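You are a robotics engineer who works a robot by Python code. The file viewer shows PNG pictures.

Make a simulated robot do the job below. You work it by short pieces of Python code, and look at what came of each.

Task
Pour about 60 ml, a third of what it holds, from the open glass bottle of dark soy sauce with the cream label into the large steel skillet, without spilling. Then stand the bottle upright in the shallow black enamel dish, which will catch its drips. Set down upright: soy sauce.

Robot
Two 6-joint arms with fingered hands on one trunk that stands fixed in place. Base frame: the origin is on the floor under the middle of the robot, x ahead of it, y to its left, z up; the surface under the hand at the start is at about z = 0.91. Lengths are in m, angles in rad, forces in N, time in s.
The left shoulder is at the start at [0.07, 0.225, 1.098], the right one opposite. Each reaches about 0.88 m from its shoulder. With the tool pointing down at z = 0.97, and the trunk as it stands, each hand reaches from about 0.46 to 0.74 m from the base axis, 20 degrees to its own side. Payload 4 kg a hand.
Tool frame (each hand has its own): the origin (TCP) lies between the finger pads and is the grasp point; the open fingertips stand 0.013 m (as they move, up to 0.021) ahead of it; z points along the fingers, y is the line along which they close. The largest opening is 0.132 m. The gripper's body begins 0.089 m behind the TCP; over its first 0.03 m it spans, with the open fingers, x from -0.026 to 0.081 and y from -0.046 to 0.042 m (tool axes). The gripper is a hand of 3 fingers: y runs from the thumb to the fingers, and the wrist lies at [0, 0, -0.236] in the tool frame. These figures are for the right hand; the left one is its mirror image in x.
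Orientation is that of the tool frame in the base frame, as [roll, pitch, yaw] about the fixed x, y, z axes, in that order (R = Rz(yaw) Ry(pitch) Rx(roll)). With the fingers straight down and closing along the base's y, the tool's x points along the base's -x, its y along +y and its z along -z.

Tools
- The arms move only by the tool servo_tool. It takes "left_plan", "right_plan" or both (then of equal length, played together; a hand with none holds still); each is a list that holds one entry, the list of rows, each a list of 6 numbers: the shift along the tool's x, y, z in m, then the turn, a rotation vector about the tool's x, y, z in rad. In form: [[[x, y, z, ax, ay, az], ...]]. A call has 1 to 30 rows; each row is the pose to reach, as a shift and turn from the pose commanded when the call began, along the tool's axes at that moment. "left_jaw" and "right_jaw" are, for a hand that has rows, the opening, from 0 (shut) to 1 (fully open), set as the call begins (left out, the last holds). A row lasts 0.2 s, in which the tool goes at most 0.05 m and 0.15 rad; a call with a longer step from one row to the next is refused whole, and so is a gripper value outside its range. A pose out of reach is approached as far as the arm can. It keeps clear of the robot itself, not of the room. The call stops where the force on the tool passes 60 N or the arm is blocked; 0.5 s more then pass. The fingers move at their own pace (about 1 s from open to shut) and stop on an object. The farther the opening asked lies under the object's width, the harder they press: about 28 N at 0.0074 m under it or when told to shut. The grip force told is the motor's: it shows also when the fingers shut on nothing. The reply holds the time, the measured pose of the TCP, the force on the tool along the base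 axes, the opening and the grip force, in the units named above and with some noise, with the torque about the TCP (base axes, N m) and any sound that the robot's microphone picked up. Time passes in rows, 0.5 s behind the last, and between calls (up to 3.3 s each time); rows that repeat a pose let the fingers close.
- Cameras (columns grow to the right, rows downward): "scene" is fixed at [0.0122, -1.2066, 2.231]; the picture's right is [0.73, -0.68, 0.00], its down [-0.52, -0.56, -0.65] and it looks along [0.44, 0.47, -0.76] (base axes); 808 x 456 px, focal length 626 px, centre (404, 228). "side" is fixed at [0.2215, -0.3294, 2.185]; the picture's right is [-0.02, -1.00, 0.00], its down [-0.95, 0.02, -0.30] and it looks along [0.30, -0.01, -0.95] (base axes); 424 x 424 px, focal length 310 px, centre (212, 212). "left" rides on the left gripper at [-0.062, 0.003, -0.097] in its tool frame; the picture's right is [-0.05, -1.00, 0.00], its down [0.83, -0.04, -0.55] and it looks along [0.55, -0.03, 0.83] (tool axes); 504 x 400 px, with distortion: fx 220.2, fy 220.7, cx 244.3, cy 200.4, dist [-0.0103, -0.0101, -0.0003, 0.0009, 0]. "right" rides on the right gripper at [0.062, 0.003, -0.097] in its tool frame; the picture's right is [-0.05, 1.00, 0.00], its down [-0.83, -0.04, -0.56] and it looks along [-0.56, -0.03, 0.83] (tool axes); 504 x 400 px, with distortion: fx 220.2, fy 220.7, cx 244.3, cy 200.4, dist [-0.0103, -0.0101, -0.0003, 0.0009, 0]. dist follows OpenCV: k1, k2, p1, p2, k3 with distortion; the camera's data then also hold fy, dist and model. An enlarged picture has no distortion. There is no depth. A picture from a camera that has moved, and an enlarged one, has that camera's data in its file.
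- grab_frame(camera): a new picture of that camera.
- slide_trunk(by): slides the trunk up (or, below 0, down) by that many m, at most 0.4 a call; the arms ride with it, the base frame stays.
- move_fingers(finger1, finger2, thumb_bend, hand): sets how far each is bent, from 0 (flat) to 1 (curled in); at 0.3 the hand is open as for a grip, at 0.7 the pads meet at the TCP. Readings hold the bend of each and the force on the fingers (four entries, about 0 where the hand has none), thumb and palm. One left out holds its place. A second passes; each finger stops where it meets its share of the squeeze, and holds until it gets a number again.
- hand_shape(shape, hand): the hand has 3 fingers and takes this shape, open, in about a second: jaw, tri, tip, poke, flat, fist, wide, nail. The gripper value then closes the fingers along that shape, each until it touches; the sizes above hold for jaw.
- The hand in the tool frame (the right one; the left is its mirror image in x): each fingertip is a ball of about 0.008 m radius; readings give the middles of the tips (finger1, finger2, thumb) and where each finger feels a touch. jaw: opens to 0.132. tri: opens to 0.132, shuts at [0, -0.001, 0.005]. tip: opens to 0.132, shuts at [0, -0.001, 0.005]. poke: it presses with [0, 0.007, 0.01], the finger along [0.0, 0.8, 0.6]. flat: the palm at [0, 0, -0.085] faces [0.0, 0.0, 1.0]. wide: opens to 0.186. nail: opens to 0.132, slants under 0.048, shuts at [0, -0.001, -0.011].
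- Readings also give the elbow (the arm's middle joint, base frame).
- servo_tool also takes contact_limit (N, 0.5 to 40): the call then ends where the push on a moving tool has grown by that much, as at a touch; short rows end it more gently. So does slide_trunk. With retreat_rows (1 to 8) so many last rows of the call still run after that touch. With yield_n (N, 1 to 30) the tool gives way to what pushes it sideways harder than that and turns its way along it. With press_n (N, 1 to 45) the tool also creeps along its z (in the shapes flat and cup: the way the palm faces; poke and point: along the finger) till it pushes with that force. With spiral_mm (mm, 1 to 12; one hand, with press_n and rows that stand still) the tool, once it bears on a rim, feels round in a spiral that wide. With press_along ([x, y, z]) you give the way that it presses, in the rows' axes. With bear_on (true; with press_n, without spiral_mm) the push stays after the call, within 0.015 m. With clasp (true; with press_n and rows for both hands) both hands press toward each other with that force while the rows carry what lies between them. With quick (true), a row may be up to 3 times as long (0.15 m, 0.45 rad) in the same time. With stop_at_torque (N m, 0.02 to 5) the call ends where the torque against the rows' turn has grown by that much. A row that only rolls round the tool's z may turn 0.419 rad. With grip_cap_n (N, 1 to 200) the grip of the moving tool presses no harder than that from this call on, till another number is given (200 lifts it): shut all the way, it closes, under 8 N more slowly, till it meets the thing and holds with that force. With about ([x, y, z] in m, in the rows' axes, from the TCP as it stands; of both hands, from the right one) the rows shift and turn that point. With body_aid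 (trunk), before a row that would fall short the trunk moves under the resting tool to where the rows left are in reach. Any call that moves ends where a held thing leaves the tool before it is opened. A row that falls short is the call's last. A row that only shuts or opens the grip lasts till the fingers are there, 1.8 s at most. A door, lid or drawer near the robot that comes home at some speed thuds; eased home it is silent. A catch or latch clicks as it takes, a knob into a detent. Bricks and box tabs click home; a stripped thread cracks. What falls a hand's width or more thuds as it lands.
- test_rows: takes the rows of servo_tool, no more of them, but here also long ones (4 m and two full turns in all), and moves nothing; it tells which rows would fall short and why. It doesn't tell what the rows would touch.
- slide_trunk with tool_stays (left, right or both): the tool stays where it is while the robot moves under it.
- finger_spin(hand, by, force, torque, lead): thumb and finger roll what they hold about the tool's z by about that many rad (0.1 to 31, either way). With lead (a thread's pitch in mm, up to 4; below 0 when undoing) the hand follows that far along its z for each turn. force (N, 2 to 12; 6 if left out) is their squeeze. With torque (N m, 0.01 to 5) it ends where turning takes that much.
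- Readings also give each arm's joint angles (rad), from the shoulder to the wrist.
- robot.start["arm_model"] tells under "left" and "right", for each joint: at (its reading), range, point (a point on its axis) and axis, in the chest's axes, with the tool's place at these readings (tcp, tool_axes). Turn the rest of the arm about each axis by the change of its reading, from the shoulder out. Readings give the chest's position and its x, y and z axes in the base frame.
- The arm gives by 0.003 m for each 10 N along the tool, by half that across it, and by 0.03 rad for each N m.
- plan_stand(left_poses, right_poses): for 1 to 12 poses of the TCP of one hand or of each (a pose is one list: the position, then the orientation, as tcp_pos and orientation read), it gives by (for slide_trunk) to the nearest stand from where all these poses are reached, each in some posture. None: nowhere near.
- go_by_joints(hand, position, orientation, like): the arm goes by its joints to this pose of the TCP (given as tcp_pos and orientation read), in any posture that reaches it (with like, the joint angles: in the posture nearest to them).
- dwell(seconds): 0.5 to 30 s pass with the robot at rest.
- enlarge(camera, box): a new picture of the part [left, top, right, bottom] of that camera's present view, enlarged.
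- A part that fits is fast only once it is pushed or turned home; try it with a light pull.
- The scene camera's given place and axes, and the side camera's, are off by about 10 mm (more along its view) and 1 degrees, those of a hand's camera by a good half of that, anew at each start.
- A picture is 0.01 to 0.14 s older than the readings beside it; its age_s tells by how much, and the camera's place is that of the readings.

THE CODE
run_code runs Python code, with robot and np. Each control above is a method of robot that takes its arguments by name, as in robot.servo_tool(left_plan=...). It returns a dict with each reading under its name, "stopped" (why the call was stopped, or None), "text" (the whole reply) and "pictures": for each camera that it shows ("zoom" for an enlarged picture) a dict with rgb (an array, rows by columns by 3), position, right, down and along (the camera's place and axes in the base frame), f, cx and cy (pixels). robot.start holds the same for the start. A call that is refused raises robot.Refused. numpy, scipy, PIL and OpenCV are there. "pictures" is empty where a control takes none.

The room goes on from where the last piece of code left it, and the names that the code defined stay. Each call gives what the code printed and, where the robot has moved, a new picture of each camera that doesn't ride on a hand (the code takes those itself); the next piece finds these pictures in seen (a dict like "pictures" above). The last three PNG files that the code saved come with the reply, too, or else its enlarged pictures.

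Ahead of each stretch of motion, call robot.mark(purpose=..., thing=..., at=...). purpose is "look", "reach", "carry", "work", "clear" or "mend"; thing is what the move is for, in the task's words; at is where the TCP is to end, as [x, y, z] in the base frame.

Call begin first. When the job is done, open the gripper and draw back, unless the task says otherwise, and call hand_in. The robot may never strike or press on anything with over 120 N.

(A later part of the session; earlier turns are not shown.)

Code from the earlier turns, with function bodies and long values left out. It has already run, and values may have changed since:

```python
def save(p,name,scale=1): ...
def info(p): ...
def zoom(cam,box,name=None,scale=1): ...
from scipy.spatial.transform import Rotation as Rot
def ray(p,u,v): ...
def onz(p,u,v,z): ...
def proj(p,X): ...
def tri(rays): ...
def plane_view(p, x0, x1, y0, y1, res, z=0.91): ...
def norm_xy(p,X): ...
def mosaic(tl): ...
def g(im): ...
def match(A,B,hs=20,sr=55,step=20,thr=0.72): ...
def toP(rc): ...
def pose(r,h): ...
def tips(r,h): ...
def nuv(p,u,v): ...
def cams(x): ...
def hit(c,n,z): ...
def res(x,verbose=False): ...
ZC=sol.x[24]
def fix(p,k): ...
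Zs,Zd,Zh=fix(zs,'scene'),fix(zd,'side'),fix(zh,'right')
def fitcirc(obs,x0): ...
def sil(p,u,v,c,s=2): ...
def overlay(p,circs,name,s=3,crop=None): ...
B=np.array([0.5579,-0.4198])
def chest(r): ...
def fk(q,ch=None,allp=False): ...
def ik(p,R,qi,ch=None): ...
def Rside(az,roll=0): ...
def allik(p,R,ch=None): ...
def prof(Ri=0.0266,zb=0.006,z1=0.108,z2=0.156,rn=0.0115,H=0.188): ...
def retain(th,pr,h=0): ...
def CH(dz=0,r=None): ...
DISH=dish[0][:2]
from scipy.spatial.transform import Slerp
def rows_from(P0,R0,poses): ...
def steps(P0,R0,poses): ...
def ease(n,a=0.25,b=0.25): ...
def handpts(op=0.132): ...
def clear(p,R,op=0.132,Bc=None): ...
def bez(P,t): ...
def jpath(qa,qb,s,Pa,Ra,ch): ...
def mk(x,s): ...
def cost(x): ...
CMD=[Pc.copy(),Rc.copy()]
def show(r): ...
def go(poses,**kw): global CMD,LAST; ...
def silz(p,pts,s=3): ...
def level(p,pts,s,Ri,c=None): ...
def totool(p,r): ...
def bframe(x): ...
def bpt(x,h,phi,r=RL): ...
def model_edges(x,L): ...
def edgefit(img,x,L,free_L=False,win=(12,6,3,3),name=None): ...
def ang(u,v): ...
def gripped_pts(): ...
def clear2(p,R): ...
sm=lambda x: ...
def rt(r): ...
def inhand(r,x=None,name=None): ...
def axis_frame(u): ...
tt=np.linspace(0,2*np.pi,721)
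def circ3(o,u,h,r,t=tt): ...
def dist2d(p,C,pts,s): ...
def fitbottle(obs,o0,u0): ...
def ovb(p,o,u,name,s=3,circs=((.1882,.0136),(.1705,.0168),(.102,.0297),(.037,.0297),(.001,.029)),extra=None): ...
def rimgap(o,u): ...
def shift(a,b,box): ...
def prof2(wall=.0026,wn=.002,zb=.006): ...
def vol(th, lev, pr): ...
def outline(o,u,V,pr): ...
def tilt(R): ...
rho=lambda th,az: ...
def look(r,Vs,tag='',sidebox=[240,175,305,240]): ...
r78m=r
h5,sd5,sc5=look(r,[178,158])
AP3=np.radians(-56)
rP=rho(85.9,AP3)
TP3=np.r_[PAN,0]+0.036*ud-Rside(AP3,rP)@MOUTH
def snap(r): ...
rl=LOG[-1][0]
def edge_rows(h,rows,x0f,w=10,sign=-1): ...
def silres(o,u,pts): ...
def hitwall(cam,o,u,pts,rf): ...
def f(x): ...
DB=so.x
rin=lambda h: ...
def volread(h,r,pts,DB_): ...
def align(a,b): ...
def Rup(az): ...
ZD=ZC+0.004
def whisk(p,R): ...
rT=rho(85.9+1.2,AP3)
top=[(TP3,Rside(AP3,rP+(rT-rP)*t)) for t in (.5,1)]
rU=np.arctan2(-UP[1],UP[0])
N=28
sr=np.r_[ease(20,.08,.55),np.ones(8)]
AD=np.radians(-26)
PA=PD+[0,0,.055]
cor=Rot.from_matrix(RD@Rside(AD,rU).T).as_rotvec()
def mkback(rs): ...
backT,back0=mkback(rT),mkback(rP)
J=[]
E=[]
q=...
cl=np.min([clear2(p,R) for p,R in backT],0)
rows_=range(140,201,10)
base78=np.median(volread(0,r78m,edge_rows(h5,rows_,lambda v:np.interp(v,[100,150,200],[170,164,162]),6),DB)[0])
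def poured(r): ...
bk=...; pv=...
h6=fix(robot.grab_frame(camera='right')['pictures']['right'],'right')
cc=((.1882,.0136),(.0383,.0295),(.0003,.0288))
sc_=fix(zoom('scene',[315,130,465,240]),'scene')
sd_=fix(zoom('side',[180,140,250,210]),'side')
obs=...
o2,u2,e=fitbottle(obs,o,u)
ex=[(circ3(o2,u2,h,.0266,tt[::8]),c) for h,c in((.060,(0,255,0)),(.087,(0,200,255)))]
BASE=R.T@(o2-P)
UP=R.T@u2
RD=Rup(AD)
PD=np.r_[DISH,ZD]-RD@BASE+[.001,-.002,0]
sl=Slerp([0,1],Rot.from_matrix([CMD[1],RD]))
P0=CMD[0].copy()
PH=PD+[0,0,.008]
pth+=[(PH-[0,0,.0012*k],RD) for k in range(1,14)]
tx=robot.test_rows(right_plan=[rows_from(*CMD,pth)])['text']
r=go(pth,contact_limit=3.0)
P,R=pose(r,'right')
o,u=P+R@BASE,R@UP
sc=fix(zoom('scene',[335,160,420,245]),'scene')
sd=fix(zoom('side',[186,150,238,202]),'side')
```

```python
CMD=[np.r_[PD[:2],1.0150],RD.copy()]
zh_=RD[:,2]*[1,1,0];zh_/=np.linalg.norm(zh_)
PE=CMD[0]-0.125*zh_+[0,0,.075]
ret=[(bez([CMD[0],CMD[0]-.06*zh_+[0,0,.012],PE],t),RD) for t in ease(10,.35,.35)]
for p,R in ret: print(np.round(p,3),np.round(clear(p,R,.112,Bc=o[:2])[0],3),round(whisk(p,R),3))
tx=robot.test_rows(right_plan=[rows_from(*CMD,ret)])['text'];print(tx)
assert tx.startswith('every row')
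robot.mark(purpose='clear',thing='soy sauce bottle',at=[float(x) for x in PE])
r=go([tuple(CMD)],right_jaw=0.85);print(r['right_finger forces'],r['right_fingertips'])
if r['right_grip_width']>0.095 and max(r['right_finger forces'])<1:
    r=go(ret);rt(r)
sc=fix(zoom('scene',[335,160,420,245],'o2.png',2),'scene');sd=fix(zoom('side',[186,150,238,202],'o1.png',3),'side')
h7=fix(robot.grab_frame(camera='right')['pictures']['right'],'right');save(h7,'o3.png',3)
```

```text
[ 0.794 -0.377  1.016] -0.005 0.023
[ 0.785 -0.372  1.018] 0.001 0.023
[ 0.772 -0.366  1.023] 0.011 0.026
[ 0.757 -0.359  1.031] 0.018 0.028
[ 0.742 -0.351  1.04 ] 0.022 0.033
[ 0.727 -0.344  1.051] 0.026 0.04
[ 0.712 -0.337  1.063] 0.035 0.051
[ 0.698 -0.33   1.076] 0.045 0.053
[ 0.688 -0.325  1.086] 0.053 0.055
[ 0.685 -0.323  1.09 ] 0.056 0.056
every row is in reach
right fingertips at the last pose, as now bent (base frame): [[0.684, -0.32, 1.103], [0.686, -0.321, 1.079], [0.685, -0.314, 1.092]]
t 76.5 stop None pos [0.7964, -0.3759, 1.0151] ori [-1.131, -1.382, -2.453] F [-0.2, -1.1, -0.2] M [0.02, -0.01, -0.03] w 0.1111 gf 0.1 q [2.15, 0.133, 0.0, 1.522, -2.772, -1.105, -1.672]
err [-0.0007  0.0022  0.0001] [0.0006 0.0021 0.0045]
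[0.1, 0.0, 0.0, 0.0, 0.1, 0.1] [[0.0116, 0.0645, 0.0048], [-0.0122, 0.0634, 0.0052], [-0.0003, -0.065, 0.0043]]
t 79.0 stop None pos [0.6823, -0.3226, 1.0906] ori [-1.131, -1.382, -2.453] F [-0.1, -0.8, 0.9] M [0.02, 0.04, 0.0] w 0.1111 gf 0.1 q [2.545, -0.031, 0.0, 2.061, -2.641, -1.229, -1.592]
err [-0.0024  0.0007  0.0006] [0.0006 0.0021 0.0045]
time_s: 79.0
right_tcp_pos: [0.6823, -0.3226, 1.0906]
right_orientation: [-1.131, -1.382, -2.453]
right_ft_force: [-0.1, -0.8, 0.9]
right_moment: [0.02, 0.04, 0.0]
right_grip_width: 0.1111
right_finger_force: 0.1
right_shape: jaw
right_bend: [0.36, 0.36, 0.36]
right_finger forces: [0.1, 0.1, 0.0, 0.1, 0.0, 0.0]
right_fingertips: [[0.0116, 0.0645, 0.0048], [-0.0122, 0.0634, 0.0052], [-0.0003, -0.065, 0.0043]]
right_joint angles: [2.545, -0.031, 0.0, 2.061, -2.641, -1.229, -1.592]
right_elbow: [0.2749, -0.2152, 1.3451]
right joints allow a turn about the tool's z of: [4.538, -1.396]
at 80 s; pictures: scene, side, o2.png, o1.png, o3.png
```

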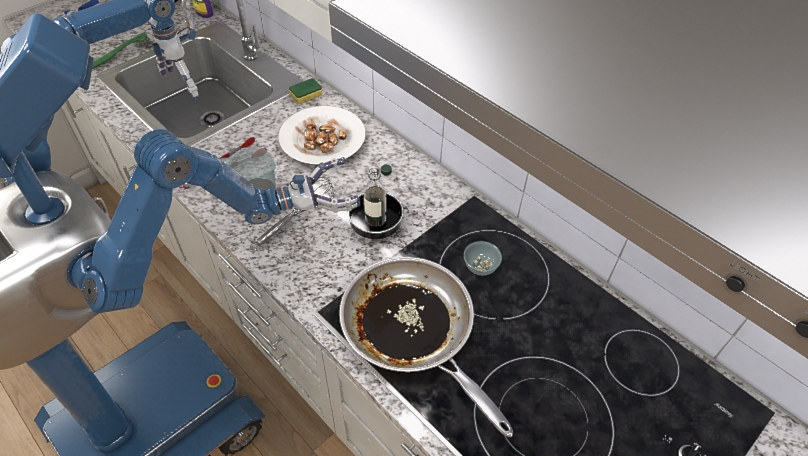

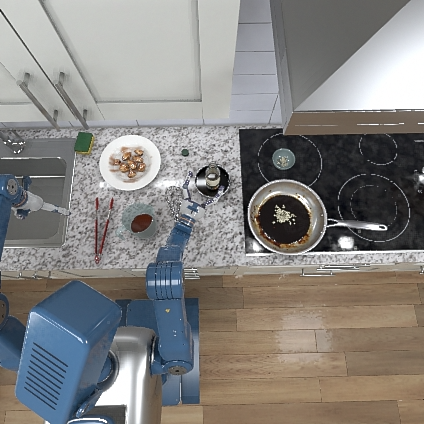

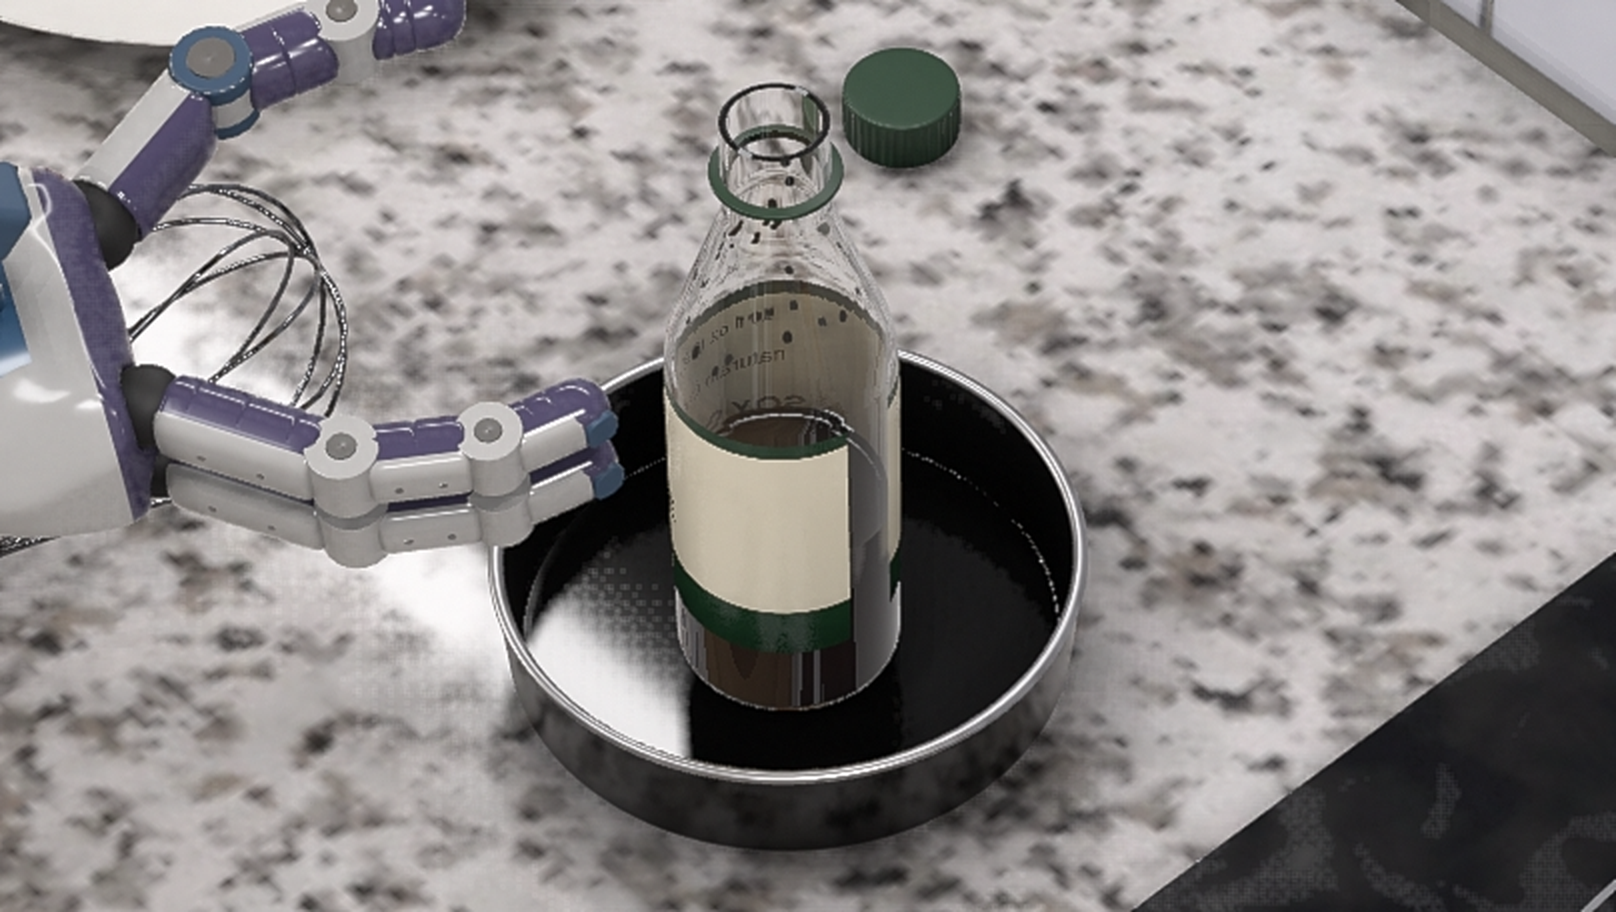

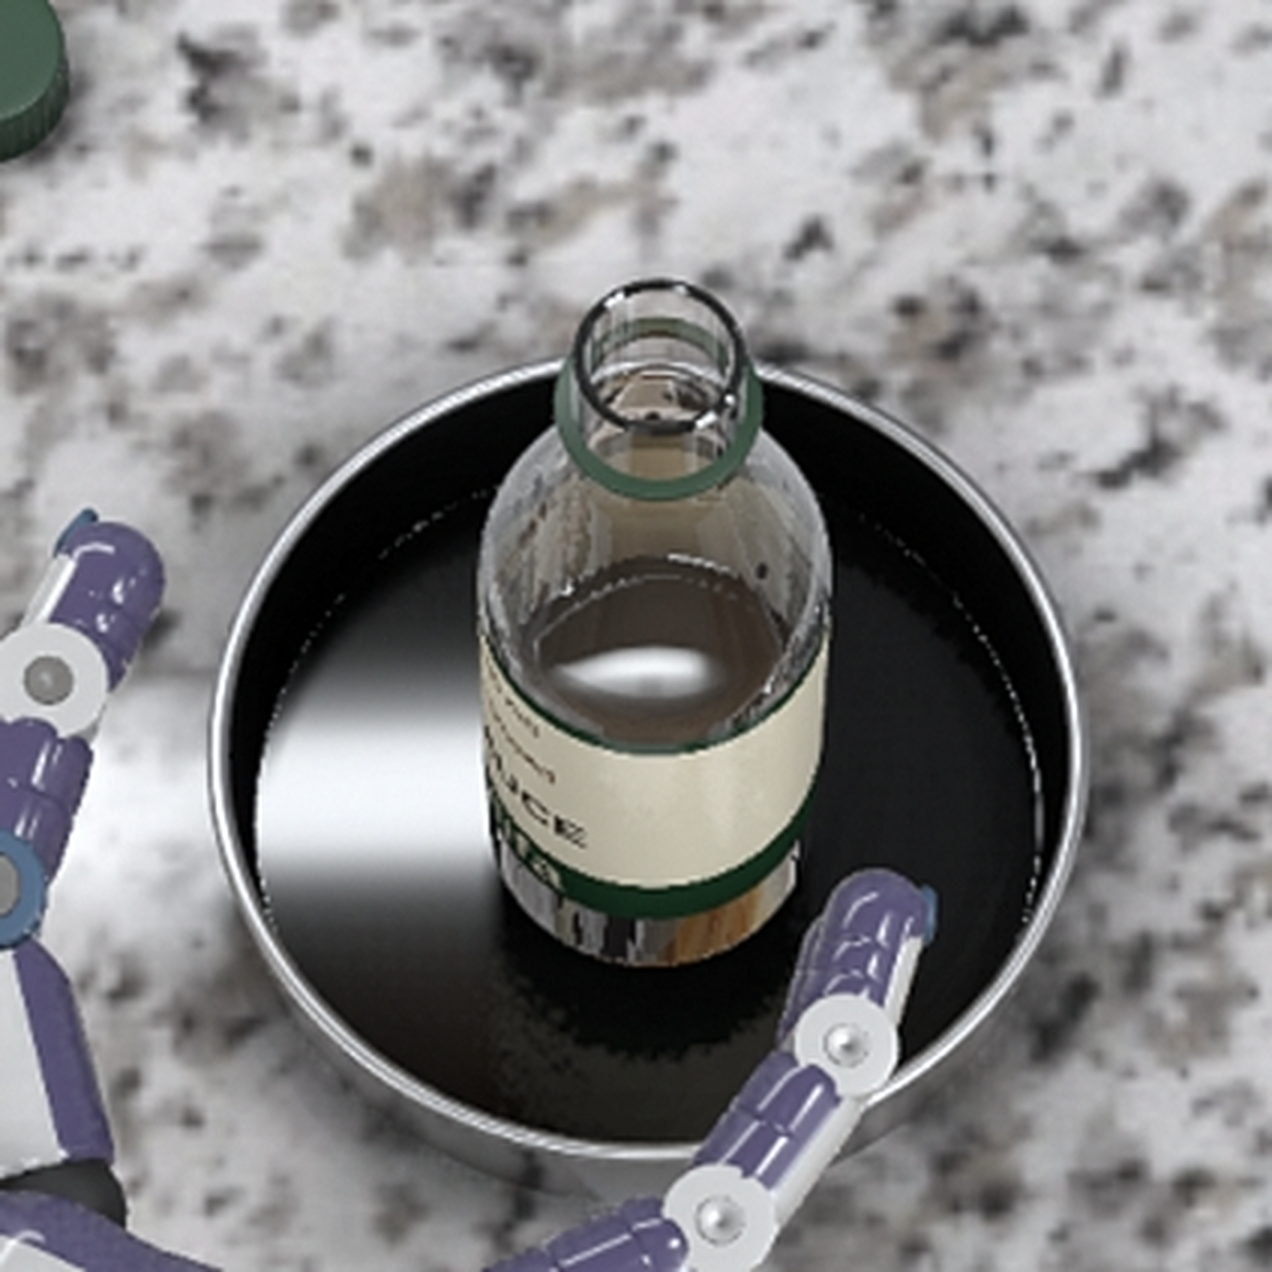

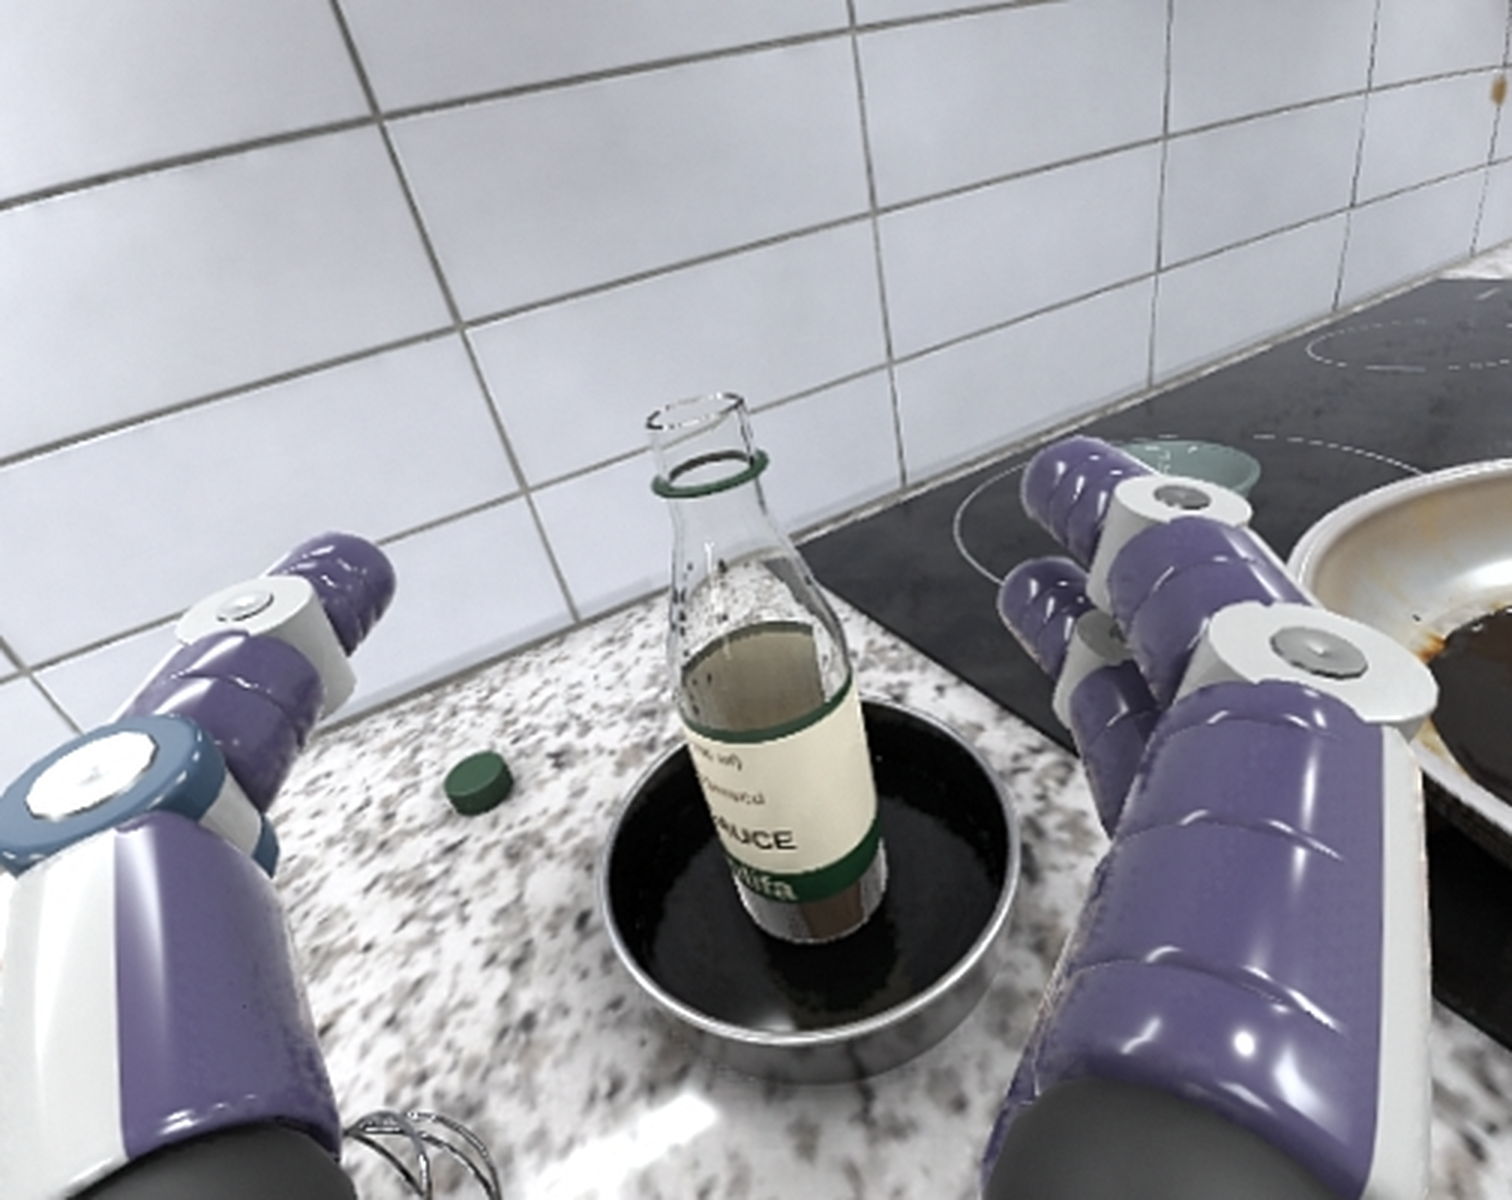

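```python
Mf,e=tri([ray(sc,774.5/2-.25,122/2-.25),ray(sd,661/3-.33,357/3-.33)]);print('mouth',Mf,e,'from dish centre',Mf[:2]-DISH)
zb_=Mf[2]-.1882
sc3=fix(zoom('scene',[352,190,398,232]),'scene')
def lv(p,pts,s,c,z0,Ri=.0266): return level(p,pts,s,Ri,c)+ZC-z0
print('final far',lv(sc,[(778,412,1)],2,Mf[:2],zb_),'near',lv(sc,[(856,546,-1),(878,533,-1)],2,Mf[:2],zb_),'label far',lv(sc,[(778,293,1)],2,Mf[:2],zb_,.0294),'label near',lv(sc,[(783,459,-1),(786,613,-1)],2,Mf[:2],zb_,.0294))
print('start far',lv(Zs,[(805,345,1)],2,B,ZC),'near',lv(Zs,[(730,533,-1),(697,510,-1)],2,B,ZC),'label far',lv(Zs,[(800,307,1)],2,B,ZC,.0294),'label near',lv(Zs,[(790,522,-1),(805,688,-1)],2,B,ZC,.0294))
im=(255*(sc3['rgb']/255.)**.6).astype(np.uint8);q_=dict(sc3);q_['rgb']=im
of=np.r_[Mf[:2],zb_];uf=np.array([0,0,1.])
ovb(q_,of,uf,'a.png',2,circs=(),extra=[(circ3(of,uf,h,.0266,tt[::12]),c) for h,c in((.060,(0,255,0)),(.052,(255,0,0)))])
e1_=zoom('scene',[290,245,530,381],'b.png',2);e2_=zoom('side',[200,150,345,275],'c.png',3)
```

```text
mouth [ 0.7504 -0.3501  1.1028] [np.float64(0.00019775789538903438), np.float64(0.00019775789538905428)] from dish centre [-0.0017 -0.0013]
final far [0.0571] near [0.0567 0.0533] label far [0.0984] label near [0.1005 0.0424]
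start far [0.0884] near [0.0876 0.0867] label far [0.0978] label near [0.1002 0.0421]
at 85 s; pictures: a.png, b.png, c.png
```

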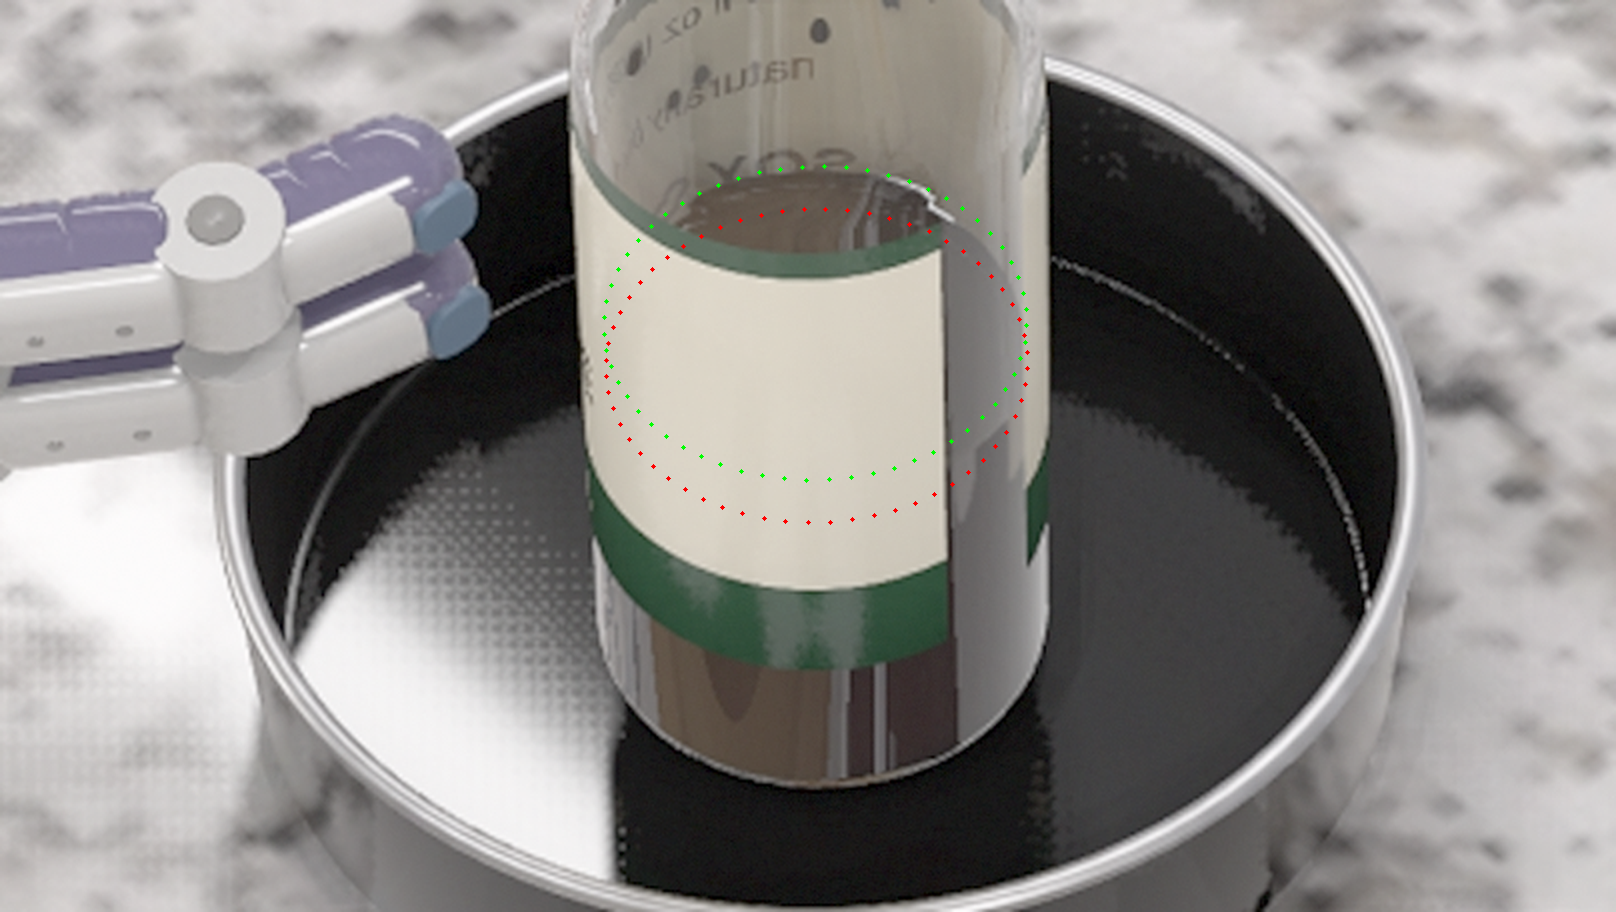

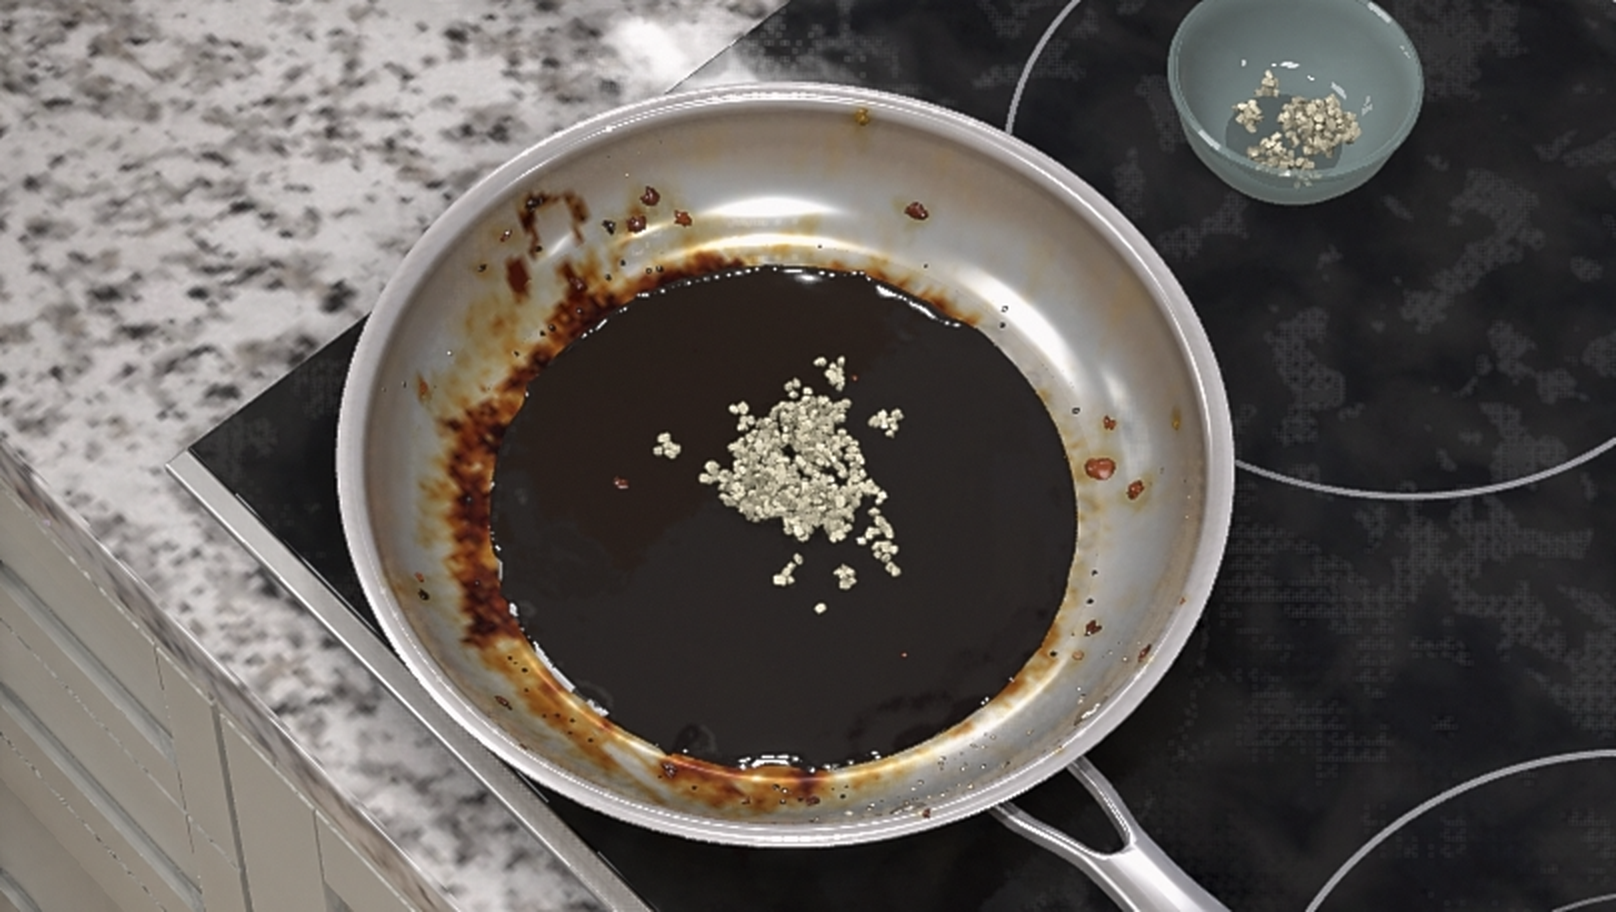

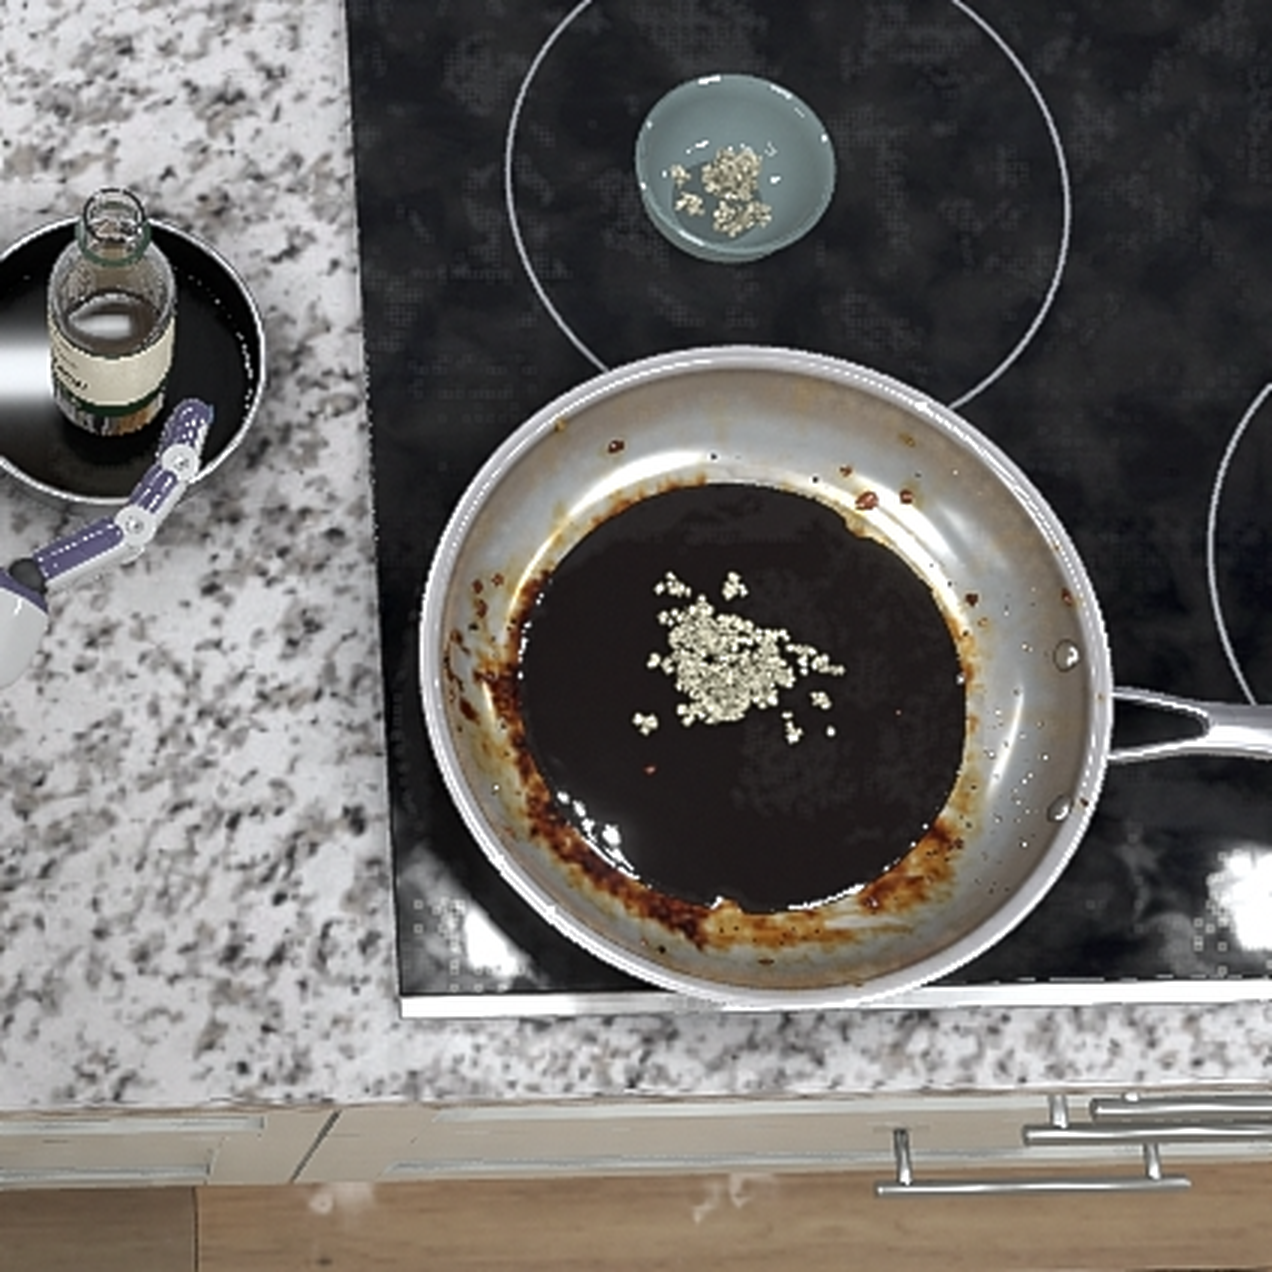

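Request:
hand_in()

```text
Handed in.
```

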